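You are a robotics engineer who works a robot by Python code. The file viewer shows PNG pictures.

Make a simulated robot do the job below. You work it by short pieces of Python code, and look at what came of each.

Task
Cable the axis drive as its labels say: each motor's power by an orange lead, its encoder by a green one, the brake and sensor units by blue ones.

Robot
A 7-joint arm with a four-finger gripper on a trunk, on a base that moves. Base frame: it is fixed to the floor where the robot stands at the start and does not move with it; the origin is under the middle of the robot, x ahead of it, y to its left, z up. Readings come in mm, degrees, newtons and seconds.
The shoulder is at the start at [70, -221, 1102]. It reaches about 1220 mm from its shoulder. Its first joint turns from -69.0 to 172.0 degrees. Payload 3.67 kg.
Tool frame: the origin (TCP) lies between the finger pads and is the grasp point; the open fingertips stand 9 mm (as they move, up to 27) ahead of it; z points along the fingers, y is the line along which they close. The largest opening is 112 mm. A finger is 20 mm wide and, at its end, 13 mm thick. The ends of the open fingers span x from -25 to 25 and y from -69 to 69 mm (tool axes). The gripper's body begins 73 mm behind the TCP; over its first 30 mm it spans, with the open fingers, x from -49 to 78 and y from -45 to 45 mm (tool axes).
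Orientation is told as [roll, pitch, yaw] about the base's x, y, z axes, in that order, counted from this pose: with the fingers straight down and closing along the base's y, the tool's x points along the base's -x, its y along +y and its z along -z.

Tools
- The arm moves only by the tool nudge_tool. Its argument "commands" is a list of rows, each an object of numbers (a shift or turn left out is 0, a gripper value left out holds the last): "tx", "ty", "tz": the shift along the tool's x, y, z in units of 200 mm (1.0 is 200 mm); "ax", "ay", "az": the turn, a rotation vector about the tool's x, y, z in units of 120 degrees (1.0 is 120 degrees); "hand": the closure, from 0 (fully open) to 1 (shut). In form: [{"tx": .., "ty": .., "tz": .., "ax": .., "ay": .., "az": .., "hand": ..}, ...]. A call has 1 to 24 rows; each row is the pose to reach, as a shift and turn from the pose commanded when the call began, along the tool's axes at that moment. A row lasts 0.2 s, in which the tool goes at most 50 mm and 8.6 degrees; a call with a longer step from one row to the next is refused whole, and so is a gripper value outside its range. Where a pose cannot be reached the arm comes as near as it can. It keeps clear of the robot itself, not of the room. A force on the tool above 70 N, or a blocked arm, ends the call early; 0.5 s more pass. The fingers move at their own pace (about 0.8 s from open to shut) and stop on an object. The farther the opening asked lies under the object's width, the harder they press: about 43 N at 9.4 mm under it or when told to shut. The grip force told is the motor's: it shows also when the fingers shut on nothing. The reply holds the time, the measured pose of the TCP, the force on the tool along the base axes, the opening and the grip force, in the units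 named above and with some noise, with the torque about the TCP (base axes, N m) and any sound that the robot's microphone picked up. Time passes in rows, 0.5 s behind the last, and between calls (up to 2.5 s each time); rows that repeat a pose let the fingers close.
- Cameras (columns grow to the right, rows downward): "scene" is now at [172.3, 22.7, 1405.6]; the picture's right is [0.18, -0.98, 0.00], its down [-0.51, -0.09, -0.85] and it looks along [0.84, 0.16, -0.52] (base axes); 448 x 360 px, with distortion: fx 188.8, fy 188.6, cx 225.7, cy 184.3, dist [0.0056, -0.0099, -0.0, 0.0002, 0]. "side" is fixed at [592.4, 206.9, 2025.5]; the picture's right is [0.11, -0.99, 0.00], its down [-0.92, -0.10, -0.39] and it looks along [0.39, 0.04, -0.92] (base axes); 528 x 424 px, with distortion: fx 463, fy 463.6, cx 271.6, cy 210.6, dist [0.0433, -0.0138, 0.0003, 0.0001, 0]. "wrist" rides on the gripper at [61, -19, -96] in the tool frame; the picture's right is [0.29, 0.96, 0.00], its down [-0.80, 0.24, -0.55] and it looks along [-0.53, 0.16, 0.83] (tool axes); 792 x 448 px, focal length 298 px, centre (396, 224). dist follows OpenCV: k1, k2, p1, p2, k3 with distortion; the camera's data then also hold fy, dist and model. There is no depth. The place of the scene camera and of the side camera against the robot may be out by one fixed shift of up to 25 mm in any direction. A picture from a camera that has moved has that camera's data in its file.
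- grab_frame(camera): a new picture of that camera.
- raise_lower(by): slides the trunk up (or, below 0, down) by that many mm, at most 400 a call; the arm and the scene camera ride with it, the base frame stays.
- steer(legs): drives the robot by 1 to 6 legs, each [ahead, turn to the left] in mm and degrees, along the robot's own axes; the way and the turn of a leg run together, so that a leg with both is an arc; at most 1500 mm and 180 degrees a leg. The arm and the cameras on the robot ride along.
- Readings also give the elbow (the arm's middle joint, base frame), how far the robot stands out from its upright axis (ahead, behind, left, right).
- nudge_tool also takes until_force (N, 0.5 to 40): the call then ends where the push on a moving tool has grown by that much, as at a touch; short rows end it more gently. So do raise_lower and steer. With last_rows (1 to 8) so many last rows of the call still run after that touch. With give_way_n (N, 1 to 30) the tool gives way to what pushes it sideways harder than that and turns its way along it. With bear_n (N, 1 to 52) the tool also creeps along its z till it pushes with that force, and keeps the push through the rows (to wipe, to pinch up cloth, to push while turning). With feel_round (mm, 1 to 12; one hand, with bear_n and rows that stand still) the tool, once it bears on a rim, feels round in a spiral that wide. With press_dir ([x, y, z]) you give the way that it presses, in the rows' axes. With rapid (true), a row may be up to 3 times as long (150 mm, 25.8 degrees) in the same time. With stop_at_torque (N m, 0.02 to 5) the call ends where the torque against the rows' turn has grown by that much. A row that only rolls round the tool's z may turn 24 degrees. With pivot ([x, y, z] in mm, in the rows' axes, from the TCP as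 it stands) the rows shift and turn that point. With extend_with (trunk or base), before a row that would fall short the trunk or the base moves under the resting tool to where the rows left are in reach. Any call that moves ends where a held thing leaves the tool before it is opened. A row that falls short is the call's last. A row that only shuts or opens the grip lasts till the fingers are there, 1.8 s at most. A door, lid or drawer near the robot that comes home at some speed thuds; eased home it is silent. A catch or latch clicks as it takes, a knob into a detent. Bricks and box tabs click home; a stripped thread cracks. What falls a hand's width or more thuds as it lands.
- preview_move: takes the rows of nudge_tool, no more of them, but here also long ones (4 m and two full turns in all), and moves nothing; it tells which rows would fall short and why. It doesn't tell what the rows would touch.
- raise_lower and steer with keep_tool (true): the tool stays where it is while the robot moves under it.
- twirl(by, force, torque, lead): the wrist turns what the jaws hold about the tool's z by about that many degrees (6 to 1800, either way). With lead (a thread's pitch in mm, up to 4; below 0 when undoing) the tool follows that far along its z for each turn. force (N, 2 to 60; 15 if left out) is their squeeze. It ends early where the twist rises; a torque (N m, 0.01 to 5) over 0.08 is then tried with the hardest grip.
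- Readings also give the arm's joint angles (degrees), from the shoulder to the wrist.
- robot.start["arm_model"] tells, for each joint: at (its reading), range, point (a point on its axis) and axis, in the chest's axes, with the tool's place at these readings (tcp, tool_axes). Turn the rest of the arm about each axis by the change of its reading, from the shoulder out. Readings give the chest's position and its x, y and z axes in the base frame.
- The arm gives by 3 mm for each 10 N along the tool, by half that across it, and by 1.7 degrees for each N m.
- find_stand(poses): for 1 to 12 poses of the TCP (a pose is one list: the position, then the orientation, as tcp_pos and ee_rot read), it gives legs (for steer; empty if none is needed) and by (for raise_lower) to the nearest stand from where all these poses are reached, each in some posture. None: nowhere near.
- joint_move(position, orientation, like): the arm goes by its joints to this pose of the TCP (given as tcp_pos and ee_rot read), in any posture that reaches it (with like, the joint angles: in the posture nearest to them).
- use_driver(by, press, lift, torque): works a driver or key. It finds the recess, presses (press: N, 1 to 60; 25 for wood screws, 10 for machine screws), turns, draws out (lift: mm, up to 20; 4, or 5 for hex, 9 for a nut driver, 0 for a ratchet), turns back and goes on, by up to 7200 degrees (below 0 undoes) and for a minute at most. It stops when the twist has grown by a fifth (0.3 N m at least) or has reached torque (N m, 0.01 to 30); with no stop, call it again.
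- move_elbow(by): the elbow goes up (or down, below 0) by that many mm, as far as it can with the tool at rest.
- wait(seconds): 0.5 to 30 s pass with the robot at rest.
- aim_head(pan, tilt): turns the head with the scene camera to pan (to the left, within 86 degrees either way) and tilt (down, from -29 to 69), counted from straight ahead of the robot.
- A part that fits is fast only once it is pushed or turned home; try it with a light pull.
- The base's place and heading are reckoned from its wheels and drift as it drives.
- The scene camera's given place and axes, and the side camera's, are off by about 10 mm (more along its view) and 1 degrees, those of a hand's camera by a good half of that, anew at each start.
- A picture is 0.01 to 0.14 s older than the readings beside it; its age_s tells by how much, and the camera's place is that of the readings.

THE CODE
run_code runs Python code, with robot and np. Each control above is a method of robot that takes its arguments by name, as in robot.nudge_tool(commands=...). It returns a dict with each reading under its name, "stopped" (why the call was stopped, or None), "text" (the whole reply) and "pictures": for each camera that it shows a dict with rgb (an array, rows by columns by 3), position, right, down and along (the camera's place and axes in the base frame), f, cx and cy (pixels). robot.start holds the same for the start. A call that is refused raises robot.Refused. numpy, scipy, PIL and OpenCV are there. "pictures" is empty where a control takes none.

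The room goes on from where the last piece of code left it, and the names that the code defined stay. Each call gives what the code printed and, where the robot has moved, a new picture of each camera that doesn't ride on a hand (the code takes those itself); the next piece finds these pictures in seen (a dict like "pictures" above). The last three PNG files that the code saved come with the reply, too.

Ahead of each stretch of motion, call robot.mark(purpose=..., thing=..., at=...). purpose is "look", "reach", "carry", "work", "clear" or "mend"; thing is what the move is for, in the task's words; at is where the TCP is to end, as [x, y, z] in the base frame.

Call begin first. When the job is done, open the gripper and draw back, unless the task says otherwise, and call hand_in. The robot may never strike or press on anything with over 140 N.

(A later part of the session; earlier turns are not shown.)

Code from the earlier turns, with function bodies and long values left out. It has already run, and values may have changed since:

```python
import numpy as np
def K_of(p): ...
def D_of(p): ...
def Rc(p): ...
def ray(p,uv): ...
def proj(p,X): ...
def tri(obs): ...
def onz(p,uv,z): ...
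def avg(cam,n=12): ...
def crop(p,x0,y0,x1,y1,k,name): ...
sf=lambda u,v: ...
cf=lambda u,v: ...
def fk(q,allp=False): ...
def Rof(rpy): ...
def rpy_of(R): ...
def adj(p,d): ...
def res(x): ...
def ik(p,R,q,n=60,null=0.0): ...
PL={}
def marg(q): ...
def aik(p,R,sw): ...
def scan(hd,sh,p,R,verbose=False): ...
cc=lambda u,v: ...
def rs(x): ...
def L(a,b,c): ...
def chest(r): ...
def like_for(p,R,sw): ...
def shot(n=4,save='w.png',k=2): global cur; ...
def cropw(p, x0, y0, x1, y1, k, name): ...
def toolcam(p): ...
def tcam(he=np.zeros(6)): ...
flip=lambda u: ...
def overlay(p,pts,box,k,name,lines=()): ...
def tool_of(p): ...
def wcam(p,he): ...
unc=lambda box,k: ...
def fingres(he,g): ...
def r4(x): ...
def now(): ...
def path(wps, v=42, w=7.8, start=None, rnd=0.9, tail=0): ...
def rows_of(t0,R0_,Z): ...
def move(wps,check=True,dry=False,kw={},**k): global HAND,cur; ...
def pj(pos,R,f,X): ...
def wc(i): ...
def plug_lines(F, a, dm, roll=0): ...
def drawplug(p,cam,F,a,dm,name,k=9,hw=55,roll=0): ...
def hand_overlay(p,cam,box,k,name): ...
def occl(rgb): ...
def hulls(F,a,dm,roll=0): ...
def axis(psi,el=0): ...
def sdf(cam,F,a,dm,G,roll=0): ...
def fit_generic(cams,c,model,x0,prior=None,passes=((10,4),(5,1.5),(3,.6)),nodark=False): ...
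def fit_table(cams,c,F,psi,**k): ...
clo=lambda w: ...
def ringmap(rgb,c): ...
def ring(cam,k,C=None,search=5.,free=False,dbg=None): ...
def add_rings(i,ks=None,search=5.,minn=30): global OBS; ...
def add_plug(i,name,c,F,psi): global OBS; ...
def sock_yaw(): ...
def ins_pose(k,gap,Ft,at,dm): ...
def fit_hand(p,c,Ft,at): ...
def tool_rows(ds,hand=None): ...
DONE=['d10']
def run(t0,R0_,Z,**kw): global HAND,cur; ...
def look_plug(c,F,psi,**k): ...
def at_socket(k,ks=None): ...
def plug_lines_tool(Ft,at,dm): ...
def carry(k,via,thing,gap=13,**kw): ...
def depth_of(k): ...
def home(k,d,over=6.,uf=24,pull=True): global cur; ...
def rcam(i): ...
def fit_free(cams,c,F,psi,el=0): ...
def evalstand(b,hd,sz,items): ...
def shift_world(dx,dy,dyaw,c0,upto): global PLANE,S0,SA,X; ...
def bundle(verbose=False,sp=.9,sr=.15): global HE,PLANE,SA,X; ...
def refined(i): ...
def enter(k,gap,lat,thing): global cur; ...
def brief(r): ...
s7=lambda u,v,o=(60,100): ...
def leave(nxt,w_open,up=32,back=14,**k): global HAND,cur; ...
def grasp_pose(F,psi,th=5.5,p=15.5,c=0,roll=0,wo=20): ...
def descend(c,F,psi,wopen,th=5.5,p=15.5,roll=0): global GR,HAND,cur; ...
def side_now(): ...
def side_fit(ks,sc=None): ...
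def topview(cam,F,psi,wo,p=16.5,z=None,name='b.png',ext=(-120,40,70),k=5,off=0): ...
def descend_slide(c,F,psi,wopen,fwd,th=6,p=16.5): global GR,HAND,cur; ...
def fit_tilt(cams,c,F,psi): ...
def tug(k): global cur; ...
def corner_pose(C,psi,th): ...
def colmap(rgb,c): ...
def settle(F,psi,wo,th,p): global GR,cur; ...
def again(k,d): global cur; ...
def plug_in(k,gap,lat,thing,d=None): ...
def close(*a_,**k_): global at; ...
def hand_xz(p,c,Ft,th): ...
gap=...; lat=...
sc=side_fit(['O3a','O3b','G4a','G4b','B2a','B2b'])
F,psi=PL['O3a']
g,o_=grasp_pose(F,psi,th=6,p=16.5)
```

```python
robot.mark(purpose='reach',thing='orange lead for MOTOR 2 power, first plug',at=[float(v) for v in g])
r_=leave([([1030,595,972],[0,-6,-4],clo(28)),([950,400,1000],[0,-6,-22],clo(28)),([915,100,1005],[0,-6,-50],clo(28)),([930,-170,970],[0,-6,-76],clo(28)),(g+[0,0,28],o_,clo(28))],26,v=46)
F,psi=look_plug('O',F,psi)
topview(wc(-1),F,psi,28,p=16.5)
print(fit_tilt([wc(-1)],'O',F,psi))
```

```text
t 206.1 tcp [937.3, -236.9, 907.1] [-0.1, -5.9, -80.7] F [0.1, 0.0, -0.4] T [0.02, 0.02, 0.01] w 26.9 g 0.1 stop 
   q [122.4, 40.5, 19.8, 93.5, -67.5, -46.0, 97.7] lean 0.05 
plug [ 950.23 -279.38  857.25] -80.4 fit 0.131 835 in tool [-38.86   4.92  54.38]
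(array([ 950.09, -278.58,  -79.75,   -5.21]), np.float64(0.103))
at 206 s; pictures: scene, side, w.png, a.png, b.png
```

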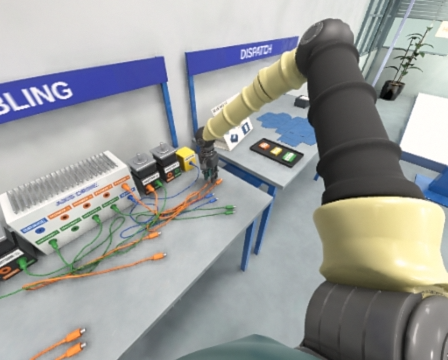

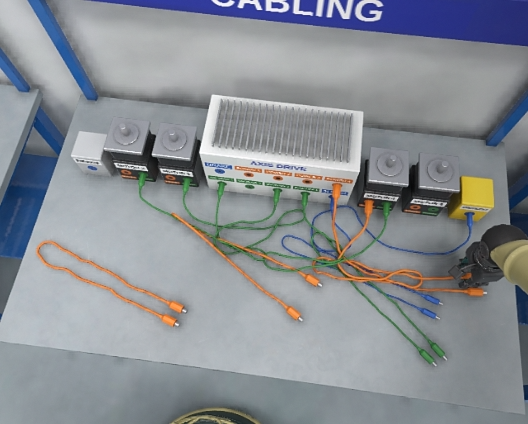

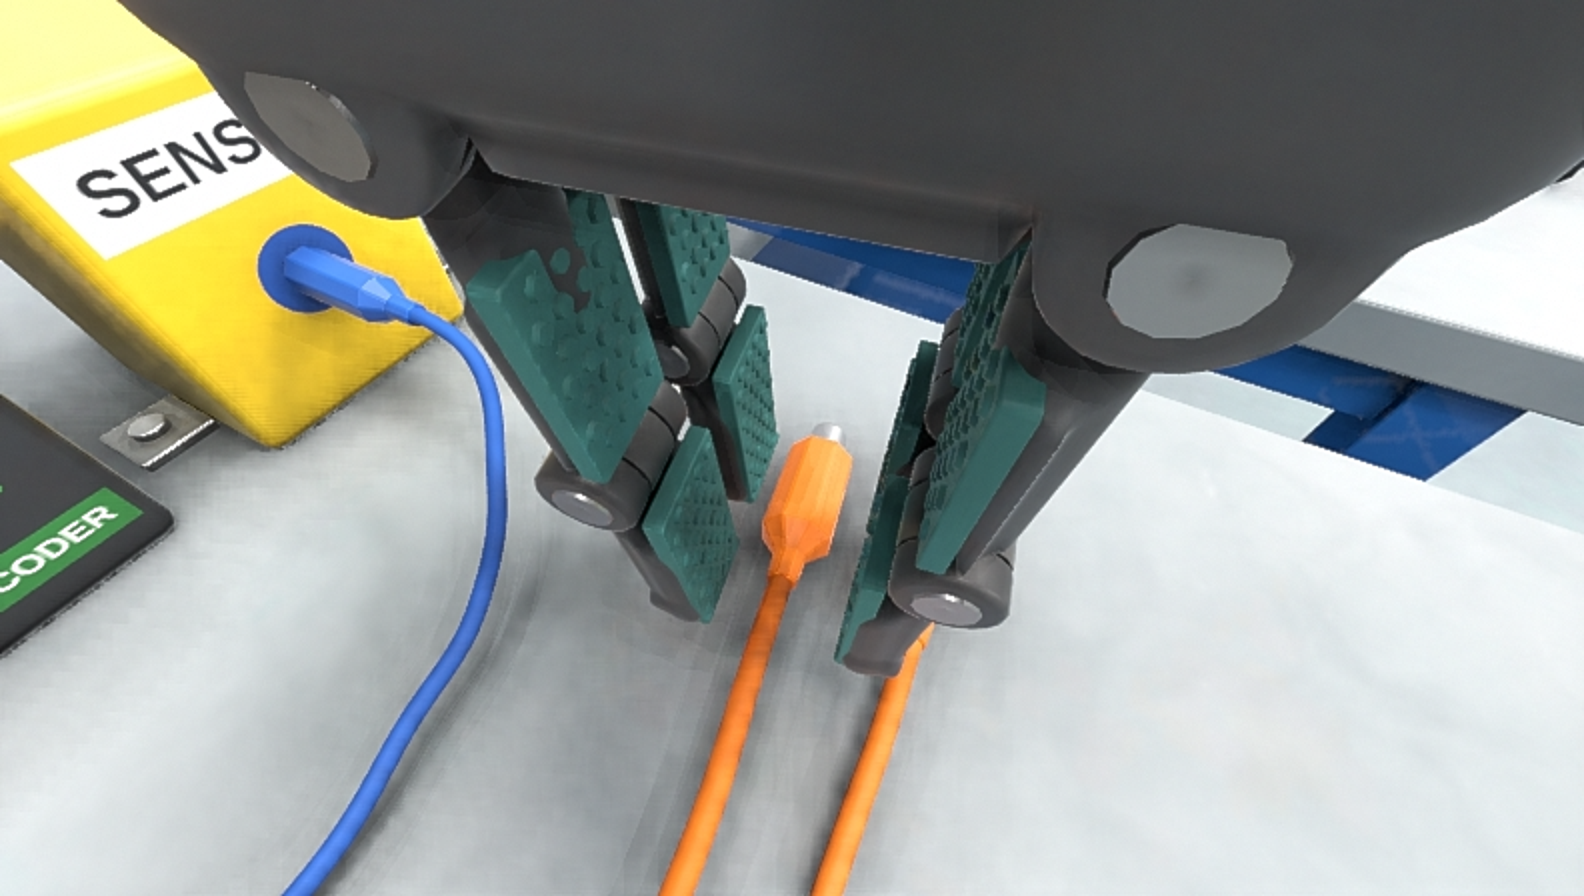

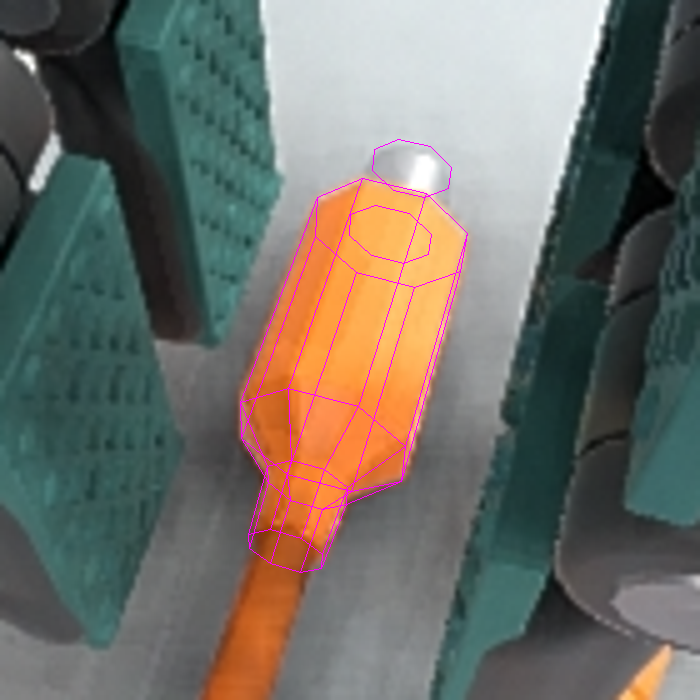

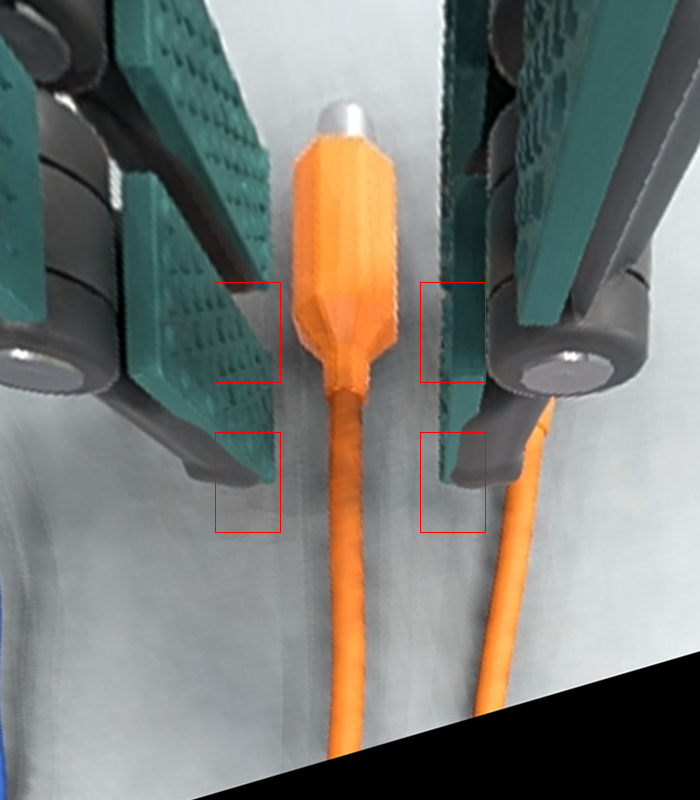

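```python
if descend('O',F,psi,28,th=6,p=16.5) and close('O',F,psi):
    t,R=now(); carry('mD_p',[(t+[3,5,48],[0,-6,-72],1),([985,-150,935],[0,-6,-18],1)],'orange lead, first plug to MOTOR 2 POWER',v=30,w=7.5)
    gap,lat=at_socket('mD_p')
```

```text
t 208.7 tcp [941.6, -234.4, 880.5] [-0.1, -6.2, -80.4] F [-0.1, -0.4, 0.6] T [0.02, 0.02, -0.03] w 29.0 g 0.1 stop stopped in row 10: the force on the tool changed by as much 
   q [119.4, 39.4, 20.0, 92.1, -68.1, -44.1, 98.3] lean 0.03 
touch height error 2.3
t 209.2 tcp [941.0, -235.1, 878.1] [-0.1, -6.2, -80.4] F [-0.1, -0.3, -0.2] T [0.0, 0.03, 0.01] w 18.9 g 42.8 stop 
   q [119.4, 39.4, 20.0, 92.1, -68.1, -44.1, 98.2] lean 0.03 
z above contact 0.6
in hand [-41.76   0.07  25.4 ] [-0.99 -0.01  0.1 ] fit 0.088 482
t 212.2 tcp [1038.2, -110.6, 913.5] [-0.3, -5.7, -1.2] F [-0.1, -0.3, -0.5] T [-0.02, -0.03, -0.02] w 18.1 g 42.8 stop 
   q [112.7, 36.3, 36.9, 88.3, -69.3, -48.6, 25.4] lean 0.05 
{'d13': 38, 'd14': 67, 'mD_p': 64, 'sens': 73}
BA 29.8 311 he [-5.04  4.05 -2.78 -0.31  0.67  0.19] yaw -1.28 E [-4.08  2.57  0.43] last D [-0.22  0.56  0.44  0.04 -0.01  0.07] res 0.05
mD_p [1105.67 -111.15  892.9 ] gap 12.8 lat [0.02 0.82 2.21] axis [ 1.   -0.02 -0.01]
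at 212 s; pictures: scene, side, b.png, w.png, a.png
```

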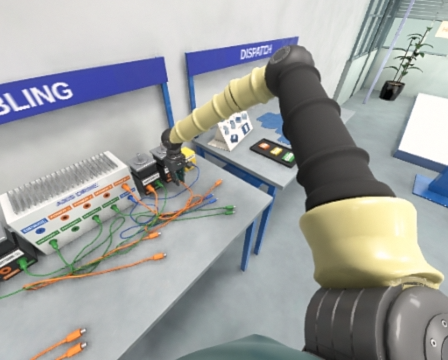

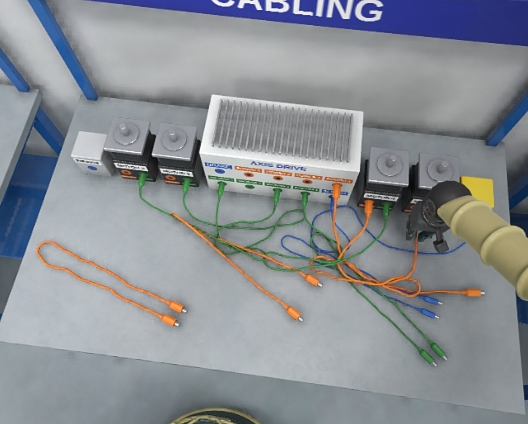

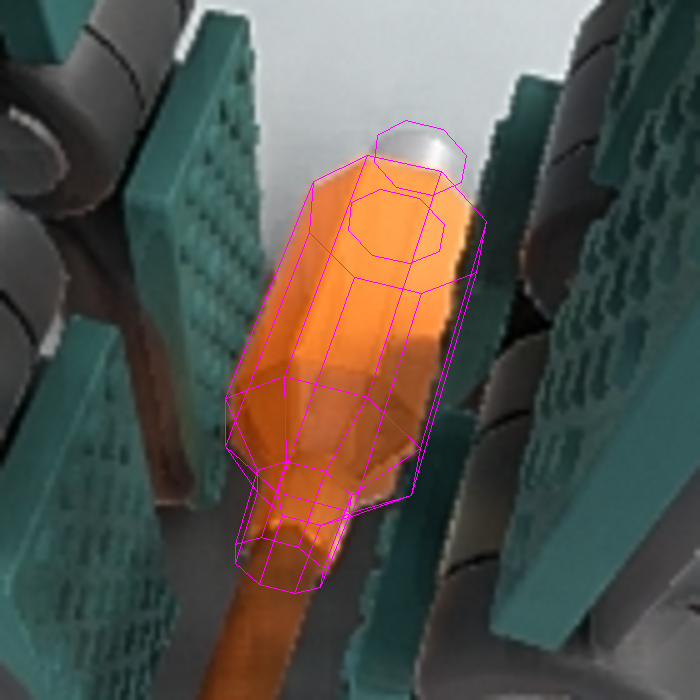

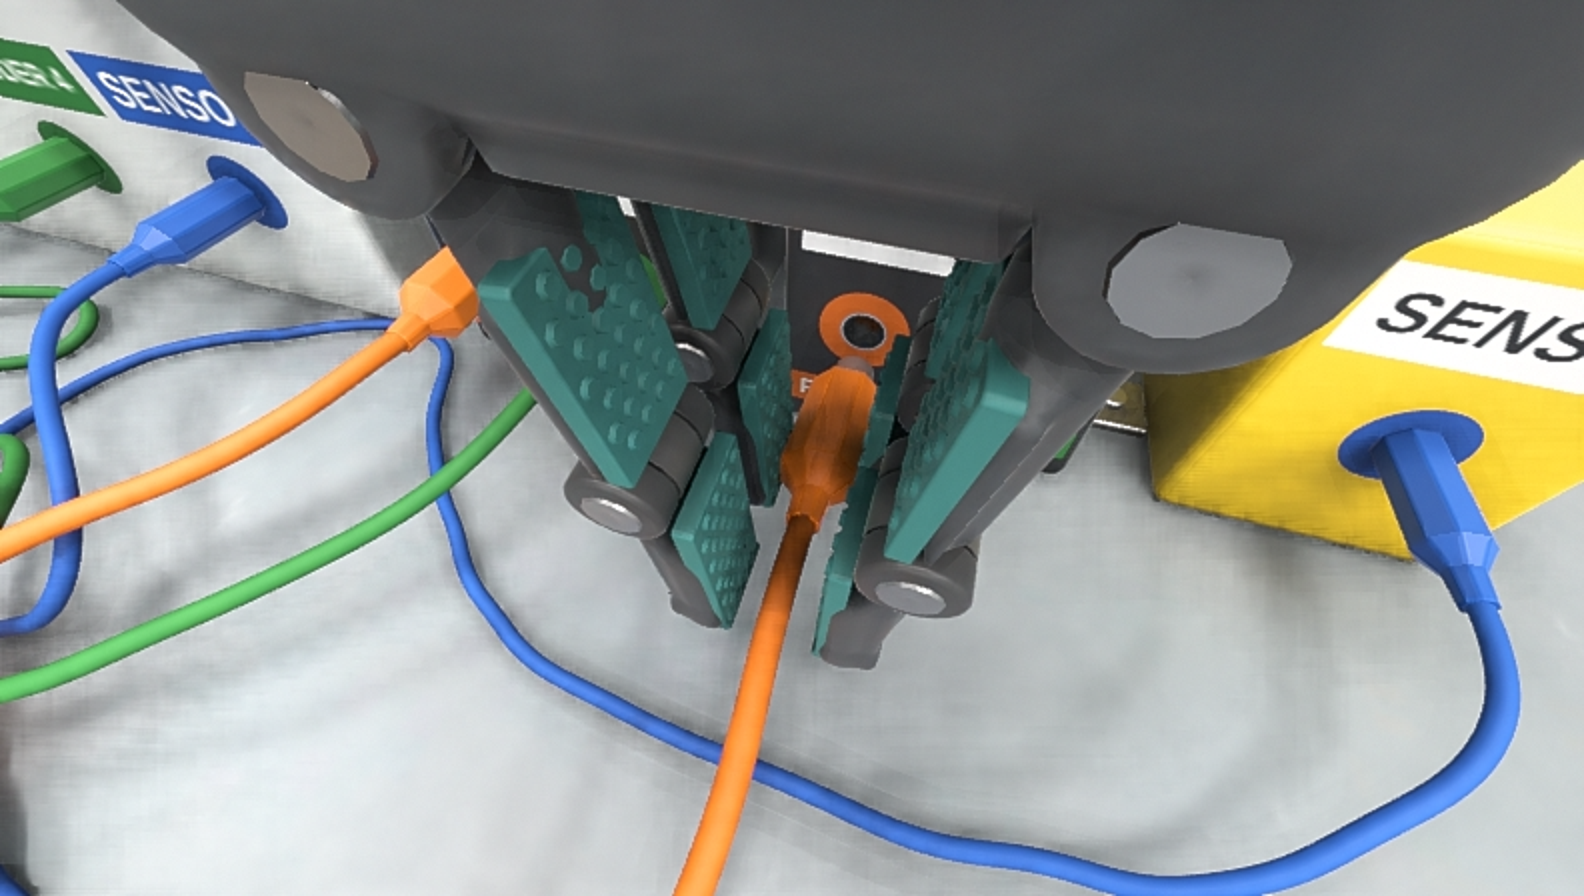

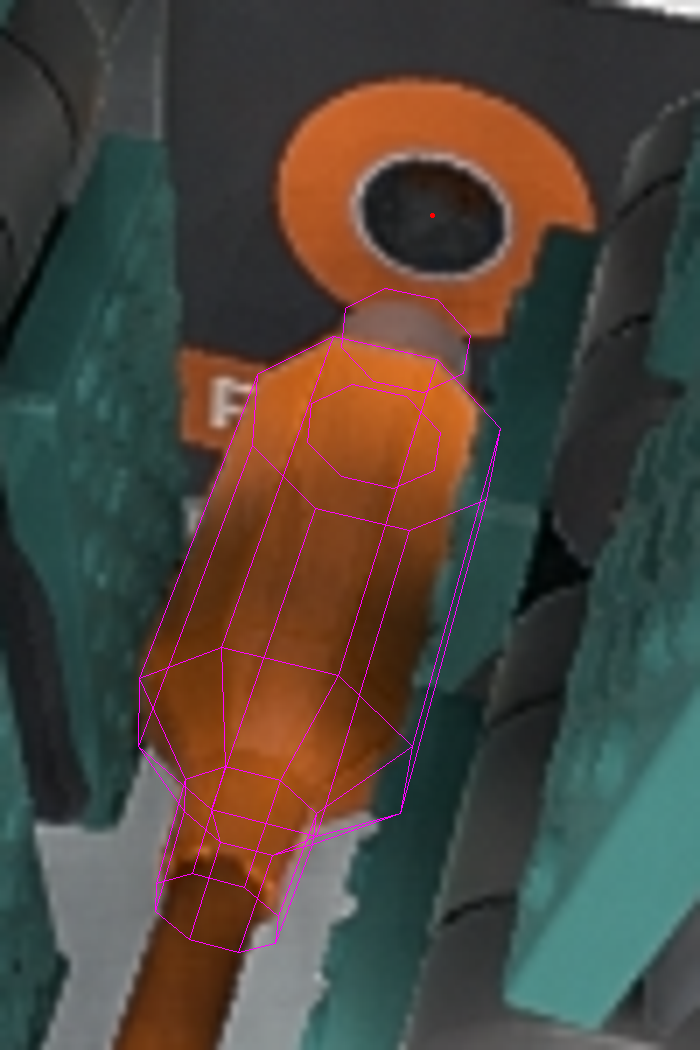

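```python
plug_in('mD_p',gap,lat+np.array([0,0,0.5]),'orange plug into MOTOR 2 POWER')
sc=side_fit(['O3b','G4a','G4b','B2a','B2b'])
crop(sc,270,170,510,390,5,'b.png')
```

```text
t 214.7 tcp [1056.5, -109.2, 915.9] [-0.3, -5.8, -1.2] F [-4.2, -2.0, 1.3] T [0.0, 0.0, -0.06] w 18.1 g 43.3 stop stopped in row 10: the force on the tool changed by as much 
   q [111.8, 35.2, 38.1, 85.6, -68.0, -49.8, 24.1] lean 0.04 
depth 5.4 [0.01 0.56 1.39]
t 216.4 tcp [1061.5, -109.9, 915.7] [-0.1, -5.3, -1.0] F [-17.9, 2.1, -1.3] T [0.0, 0.27, 0.04] w 18.1 g 42.8 stop 
   q [111.1, 34.5, 38.5, 84.0, -66.9, -50.5, 22.8] lean 0.07 ['heard: snap']
depth 10.3 [0.   0.12 0.81] snap True
t 217.1 tcp [1061.3, -109.1, 914.8] [-0.3, -6.0, -1.5] F [4.5, -2.2, -4.9] T [-0.03, 0.09, -0.08] w 18.1 g 43.5 stop 
   q [111.7, 34.7, 37.9, 84.9, -67.6, -49.5, 23.8] lean 0.07 
pull 4.5 depth 10.3
seated True
O3b [ 907.02 -276.45  857.25] -85.1 moved 5.5 e 0.07
G4a [ 745.53 -180.58  855.25] -133.8 moved 0.3 e 0.06
G4b [ 728.46 -156.29  855.25] -129.8 moved 0.7 e 0.07
B2a [ 871.23 -173.91  854.4 ] -102.3 moved 2.2 e 0.15
B2b [ 836.63 -164.97  854.4 ] -107.6 moved 1.8 e 0.13
at 217 s; pictures: scene, side, a.png, b.png
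```

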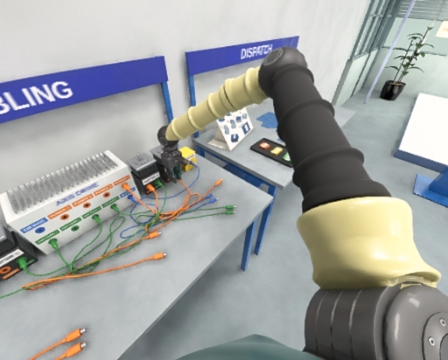

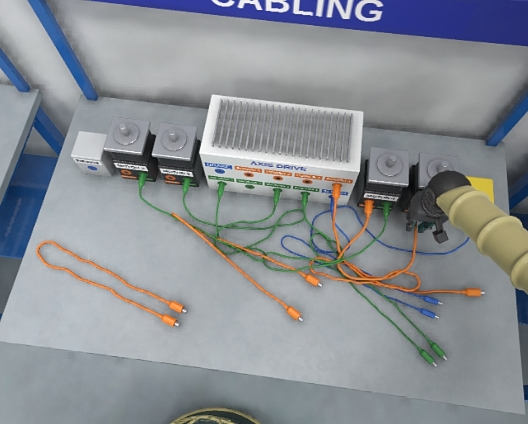

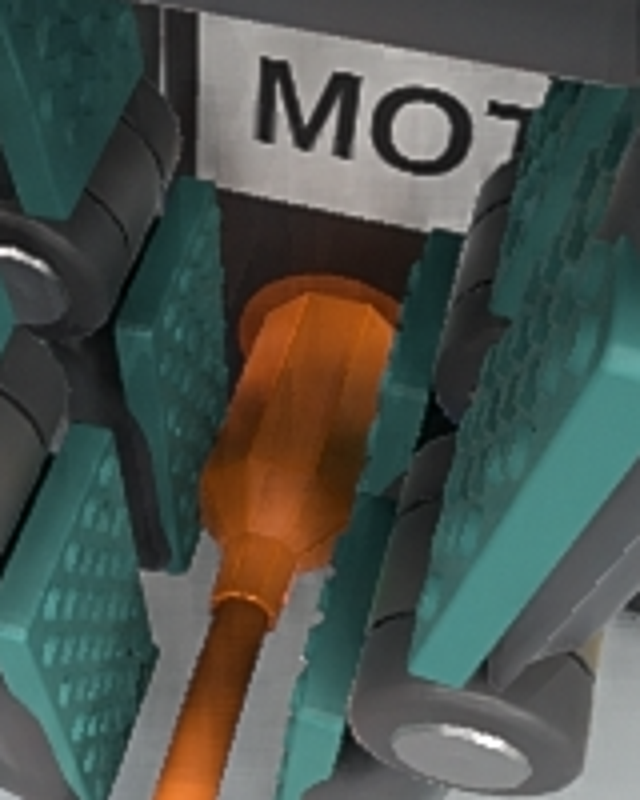

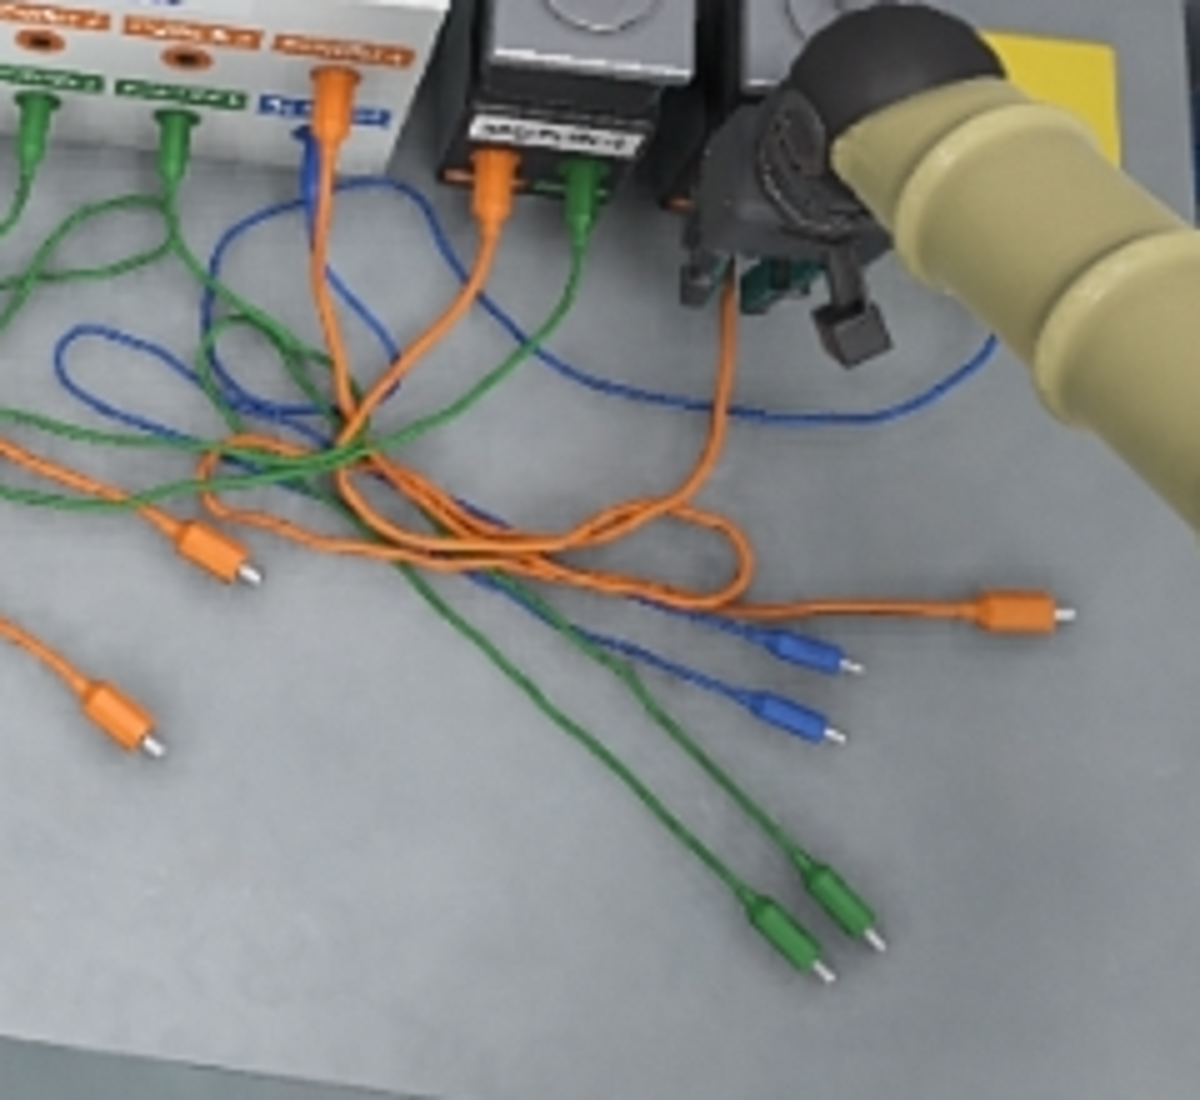

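```python
F,psi=PL['O3b']
g,o_=grasp_pose(F,psi,th=6,p=16.5); print(g,o_)
robot.mark(purpose='reach',thing='orange lead for MOTOR 2 power, second plug',at=[float(v) for v in g])
r_=leave([([1020,-125,968],[0,-6,-12],clo(28)),([935,-200,950],[0,-6,-68],clo(28)),(g+[0,0,28],o_,clo(28))],28,v=42)
F,psi=look_plug('O',F,psi)
topview(wc(-1),F,psi,28,p=16.5)
print(fit_tilt([wc(-1)],'O',F,psi))
```

```text
[ 903.22 -232.47  878.16] [0, -6, np.float64(-85.05694099927993)]
t 220.4 tcp [902.6, -232.7, 909.9] [0.4, -6.0, -85.1] F [-0.4, 0.7, 0.5] T [0.02, 0.0, 0.02] w 28.3 g 0.1 stop 
   q [126.1, 40.9, 15.3, 98.8, -68.9, -43.3, 104.5] lean 0.03 
plug [ 906.98 -274.66  857.25] -84.9 fit 0.07 932 in tool [-37.42   1.74  54.78]
(array([ 906.95, -274.4 ,  -84.66,   -1.6 ]), np.float64(0.066))
at 220 s; pictures: scene, side, w.png, a.png, b.png
```

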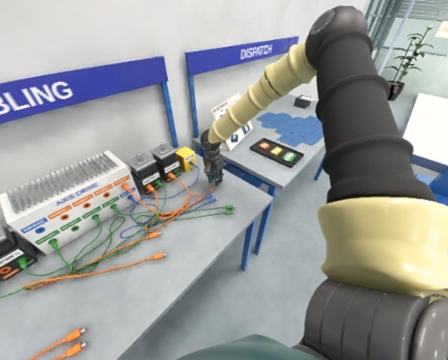

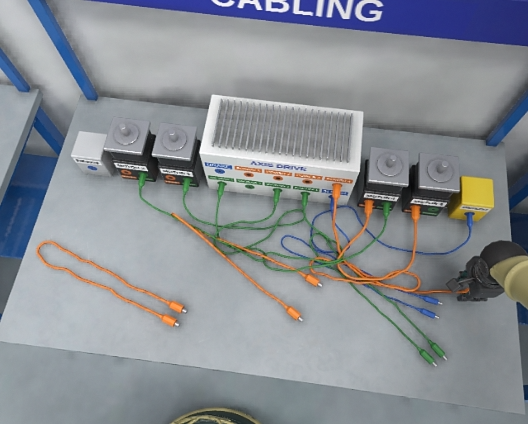

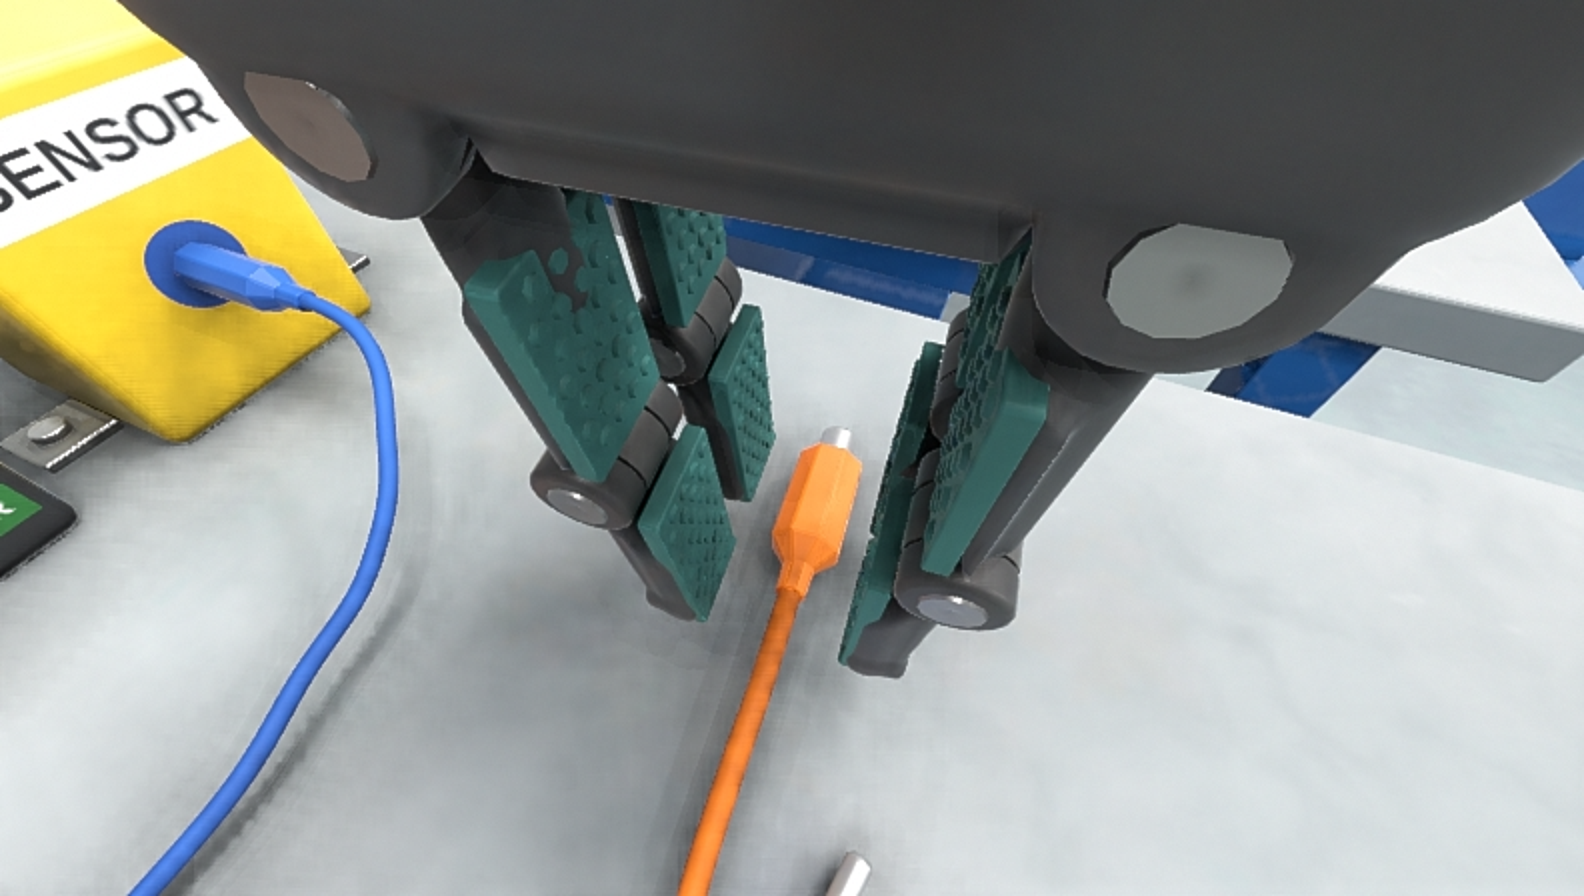

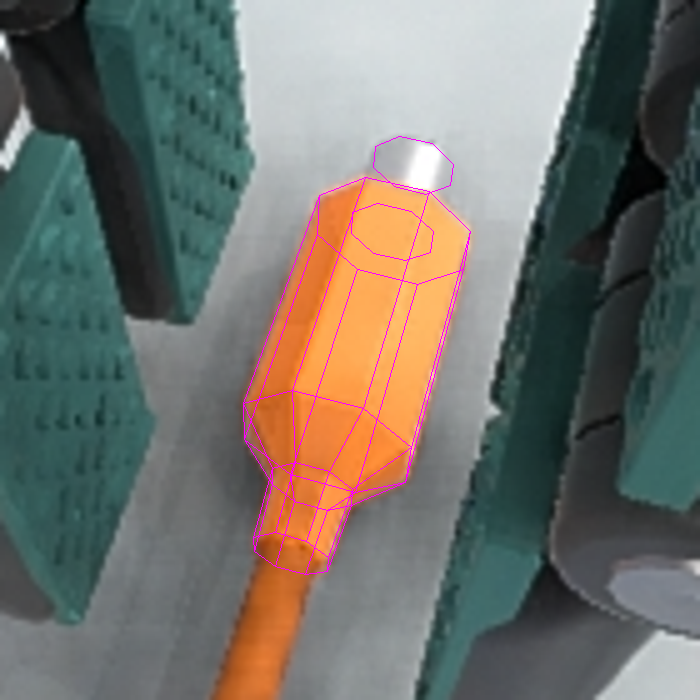

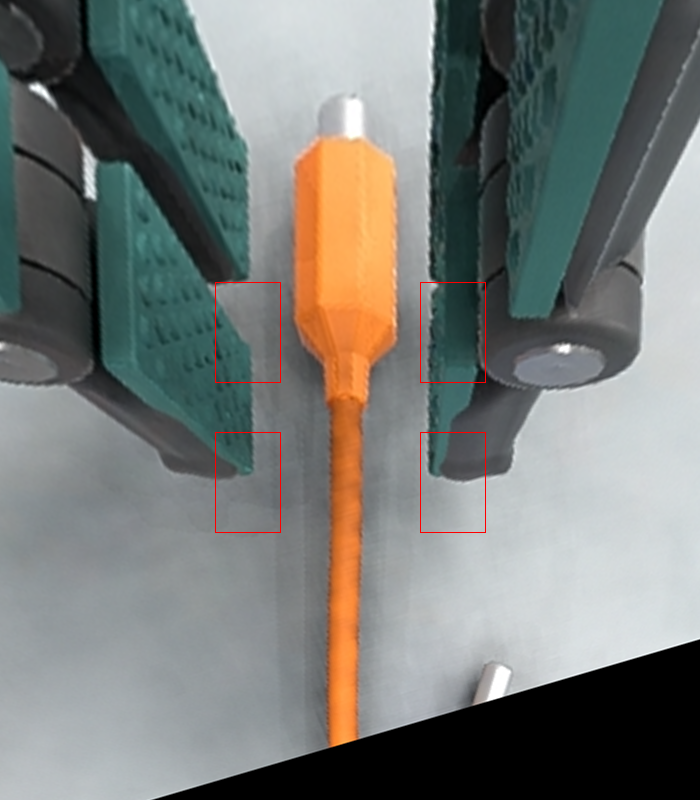

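```python
if descend('O',F,psi,28,th=6,p=16.5) and close('O',F,psi):
    t,R=now(); carry('d02',[(t+[2,8,55],[0,-6,-80],1),([915,-110,1005],[0,-6,-52],1),([935,90,1025],[0,-6,-25],1),([985,230,1000],[0,-6,-6],1)],'orange lead, second plug to POWER 2 on the drive',v=34,w=7.5)
    gap,lat=at_socket('d02')
```

```text
t 222.7 tcp [902.8, -231.3, 880.1] [-0.2, -6.4, -85.0] F [-0.4, 0.9, 1.6] T [0.05, -0.02, -0.01] w 28.3 g 0.0 stop stopped in row 9: the force on the tool changed by as much a
   q [122.9, 39.4, 15.1, 97.4, -69.2, -41.2, 105.2] lean 0.03 
touch height error 1.9
t 223.3 tcp [902.8, -231.8, 879.9] [-0.2, -6.3, -85.1] F [0.7, -0.1, 1.4] T [0.01, 0.01, -0.01] w 18.9 g 43.0 stop 
   q [122.9, 39.5, 15.1, 97.3, -69.2, -41.2, 105.1] lean 0.03 
z above contact 2.0
in hand [-40.    -0.03  25.33] [-0.99  0.01  0.11] fit 0.092 475
t 227.8 tcp [1046.7, 254.0, 984.8] [-0.1, -6.0, -1.1] F [0.8, 0.5, 0.5] T [-0.01, -0.01, 0.05] w 18.5 g 43.0 stop 
   q [116.7, 11.3, 46.4, 95.0, -67.3, -50.5, 55.4] lean 0.03 
{'mA_e': 30, 'mB_p': 58, 'mB_e': 47, 'd00': 36, 'd02': 67, 'd03': 42, 'd04': 56, 'd10': 56, 'd13': 65, 'd14': 73}
BA 31.1 331 he [-5.07  4.06 -2.78 -0.31  0.68  0.2 ] yaw -1.3 E [-3.97  2.37  0.43] last D [-0.62  0.96 -0.02 -0.03  0.03  0.07] res 0.22
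d02 [1113.97  251.28  966.04] gap 14.6 lat [-0.03 -1.2   4.17] axis [ 1.   -0.02 -0.01]
at 228 s; pictures: scene, side, b.png, w.png, a.png
```

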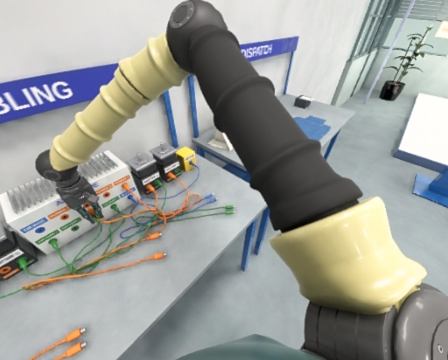

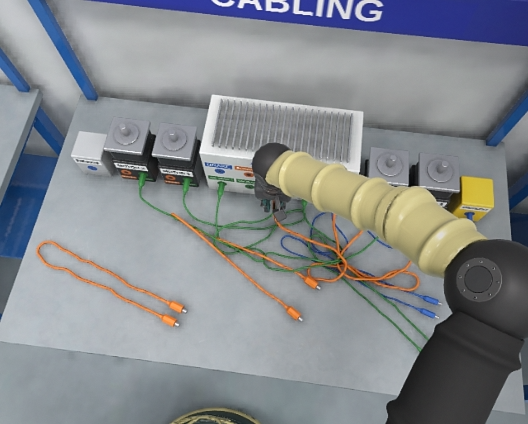

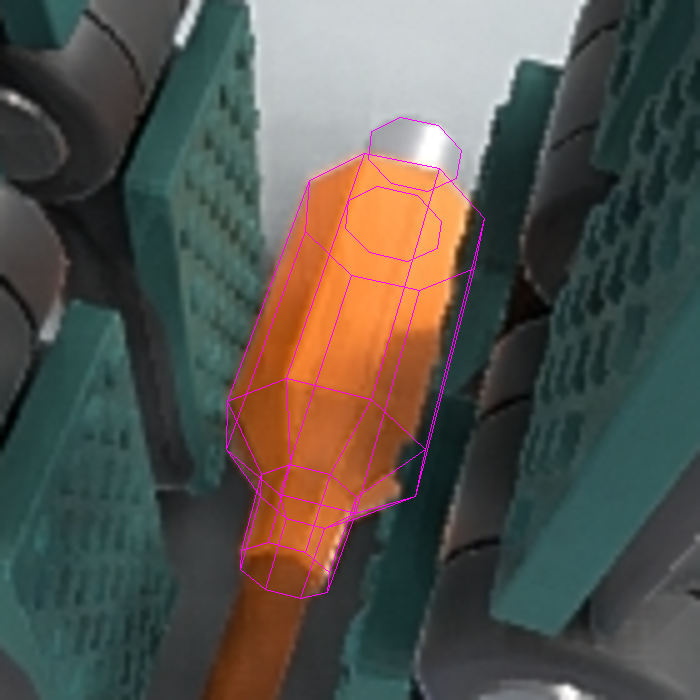

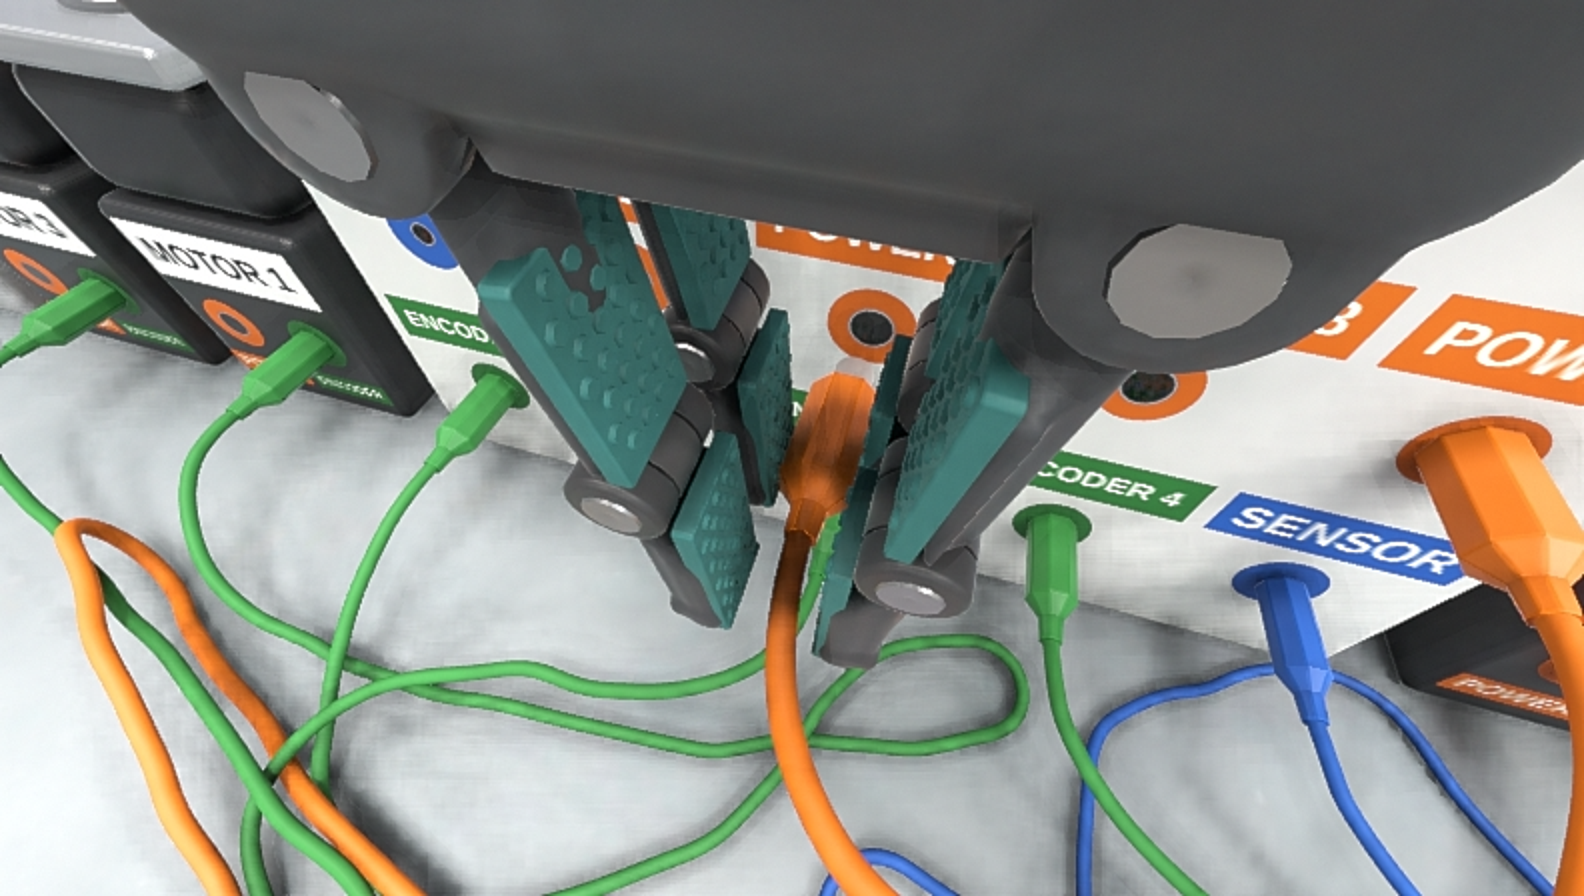

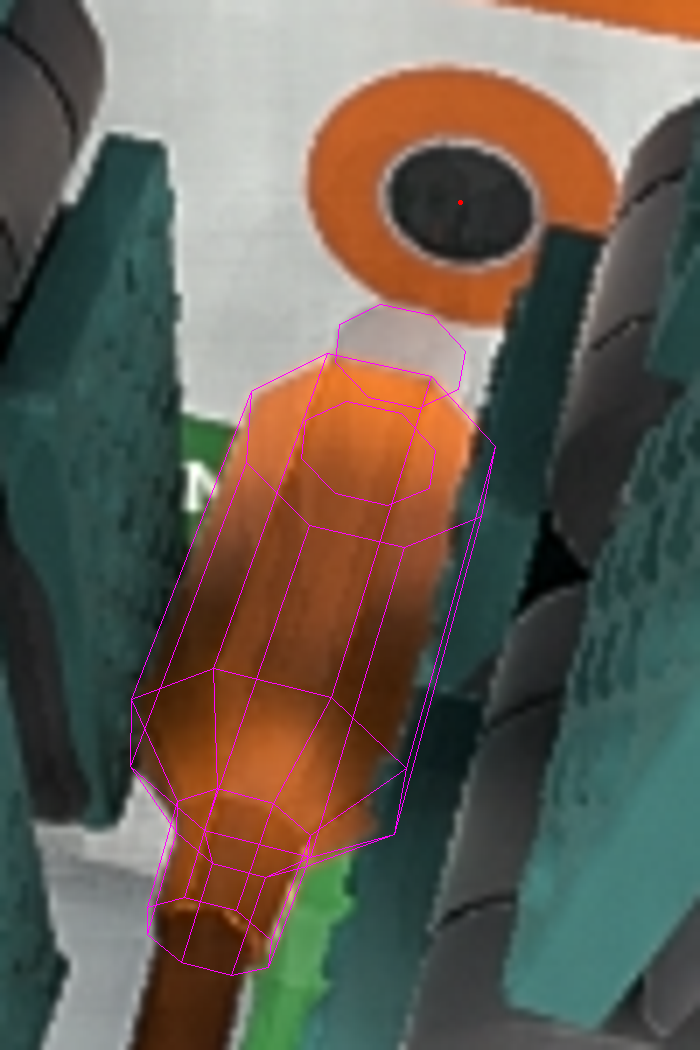

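```python
plug_in('d02',gap,lat,'orange plug into POWER 2 on the drive')
print(DONE)
```

```text
t 230.6 tcp [1067.0, 252.2, 988.8] [-0.1, -5.7, -1.0] F [-2.3, -0.1, 0.5] T [0.03, 0.0, 0.03] w 18.5 g 42.8 stop stopped in row 11: the force on the tool changed by as much 
   q [115.9, 10.7, 46.8, 91.6, -65.3, -51.8, 52.3] lean 0.01 
depth 5.9 [-0.01 -0.45  0.5 ]
t 232.2 tcp [1071.8, 251.7, 988.0] [-0.5, -5.3, -1.0] F [-17.4, 1.0, 0.8] T [0.03, 0.35, -0.02] w 18.5 g 42.6 stop 
   q [115.5, 10.2, 46.9, 90.2, -64.5, -52.7, 51.2] lean 0.06 ['heard: snap']
depth 10.2 [-0.   -0.18  0.19] snap True
t 232.9 tcp [1071.8, 252.5, 987.8] [-0.4, -6.2, -1.0] F [7.4, 0.3, -0.4] T [-0.01, -0.13, 0.03] w 18.5 g 42.8 stop 
   q [116.2, 10.1, 46.3, 91.2, -65.4, -51.4, 52.5] lean 0.04 
pull 7.4 depth 10.5
seated True
['d10', 'mB_e', 'd14', 'sens', 'd13', 'mC_e', 'mC_p', 'd04', 'd12', 'mA_e', 'mD_p', 'd02']
at 233 s; pictures: scene, side, a.png
```

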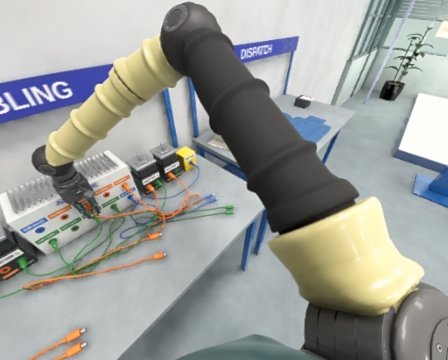

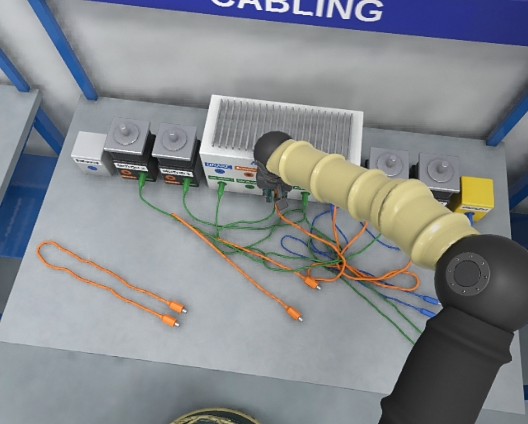

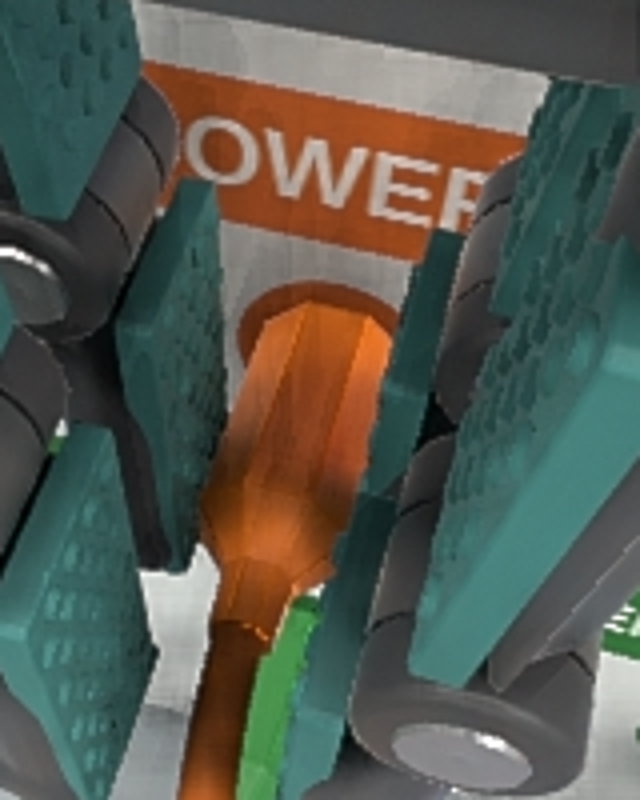

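```python
F,psi=PL['G4b']
g,o_=grasp_pose(F,psi,th=6,p=16.5); print(g,o_)
robot.mark(purpose='reach',thing='green lead for MOTOR 2 encoder, first plug',at=[float(v) for v in g])
r_=leave([([1025,240,1040],[0,-6,-10],clo(28)),([900,100,1025],[0,-6,-55],clo(28)),([790,-85,960],[0,-6,-115],clo(23)),(g+[0,0,27],o_,clo(23))],28,v=42)
if r_ is not None:
    F,psi=look_plug('G',F,psi)
    topview(wc(-1),F,psi,22,p=16.5)
    print(fit_tilt([wc(-1)],'G',F,psi))
```

```text
[ 756.7  -122.37  878.16] [0, -6, np.float64(-129.7702341216905)]
t 237.4 tcp [756.4, -122.7, 905.7] [0.0, -5.6, -129.9] F [0.0, 0.2, 0.7] T [0.01, -0.04, 0.01] w 23.9 g 0.0 stop 
   q [135.3, 20.7, -4.9, 122.2, -57.0, -20.0, 154.0] lean 0.02 
plug [ 729.74 -155.66  855.25] -130.9 fit 0.092 880 in tool [-37.24   1.16  52.8 ]
(array([ 730.03, -155.32, -130.36,   -3.76]), np.float64(0.083))
at 237 s; pictures: scene, side, w.png, a.png, b.png
```

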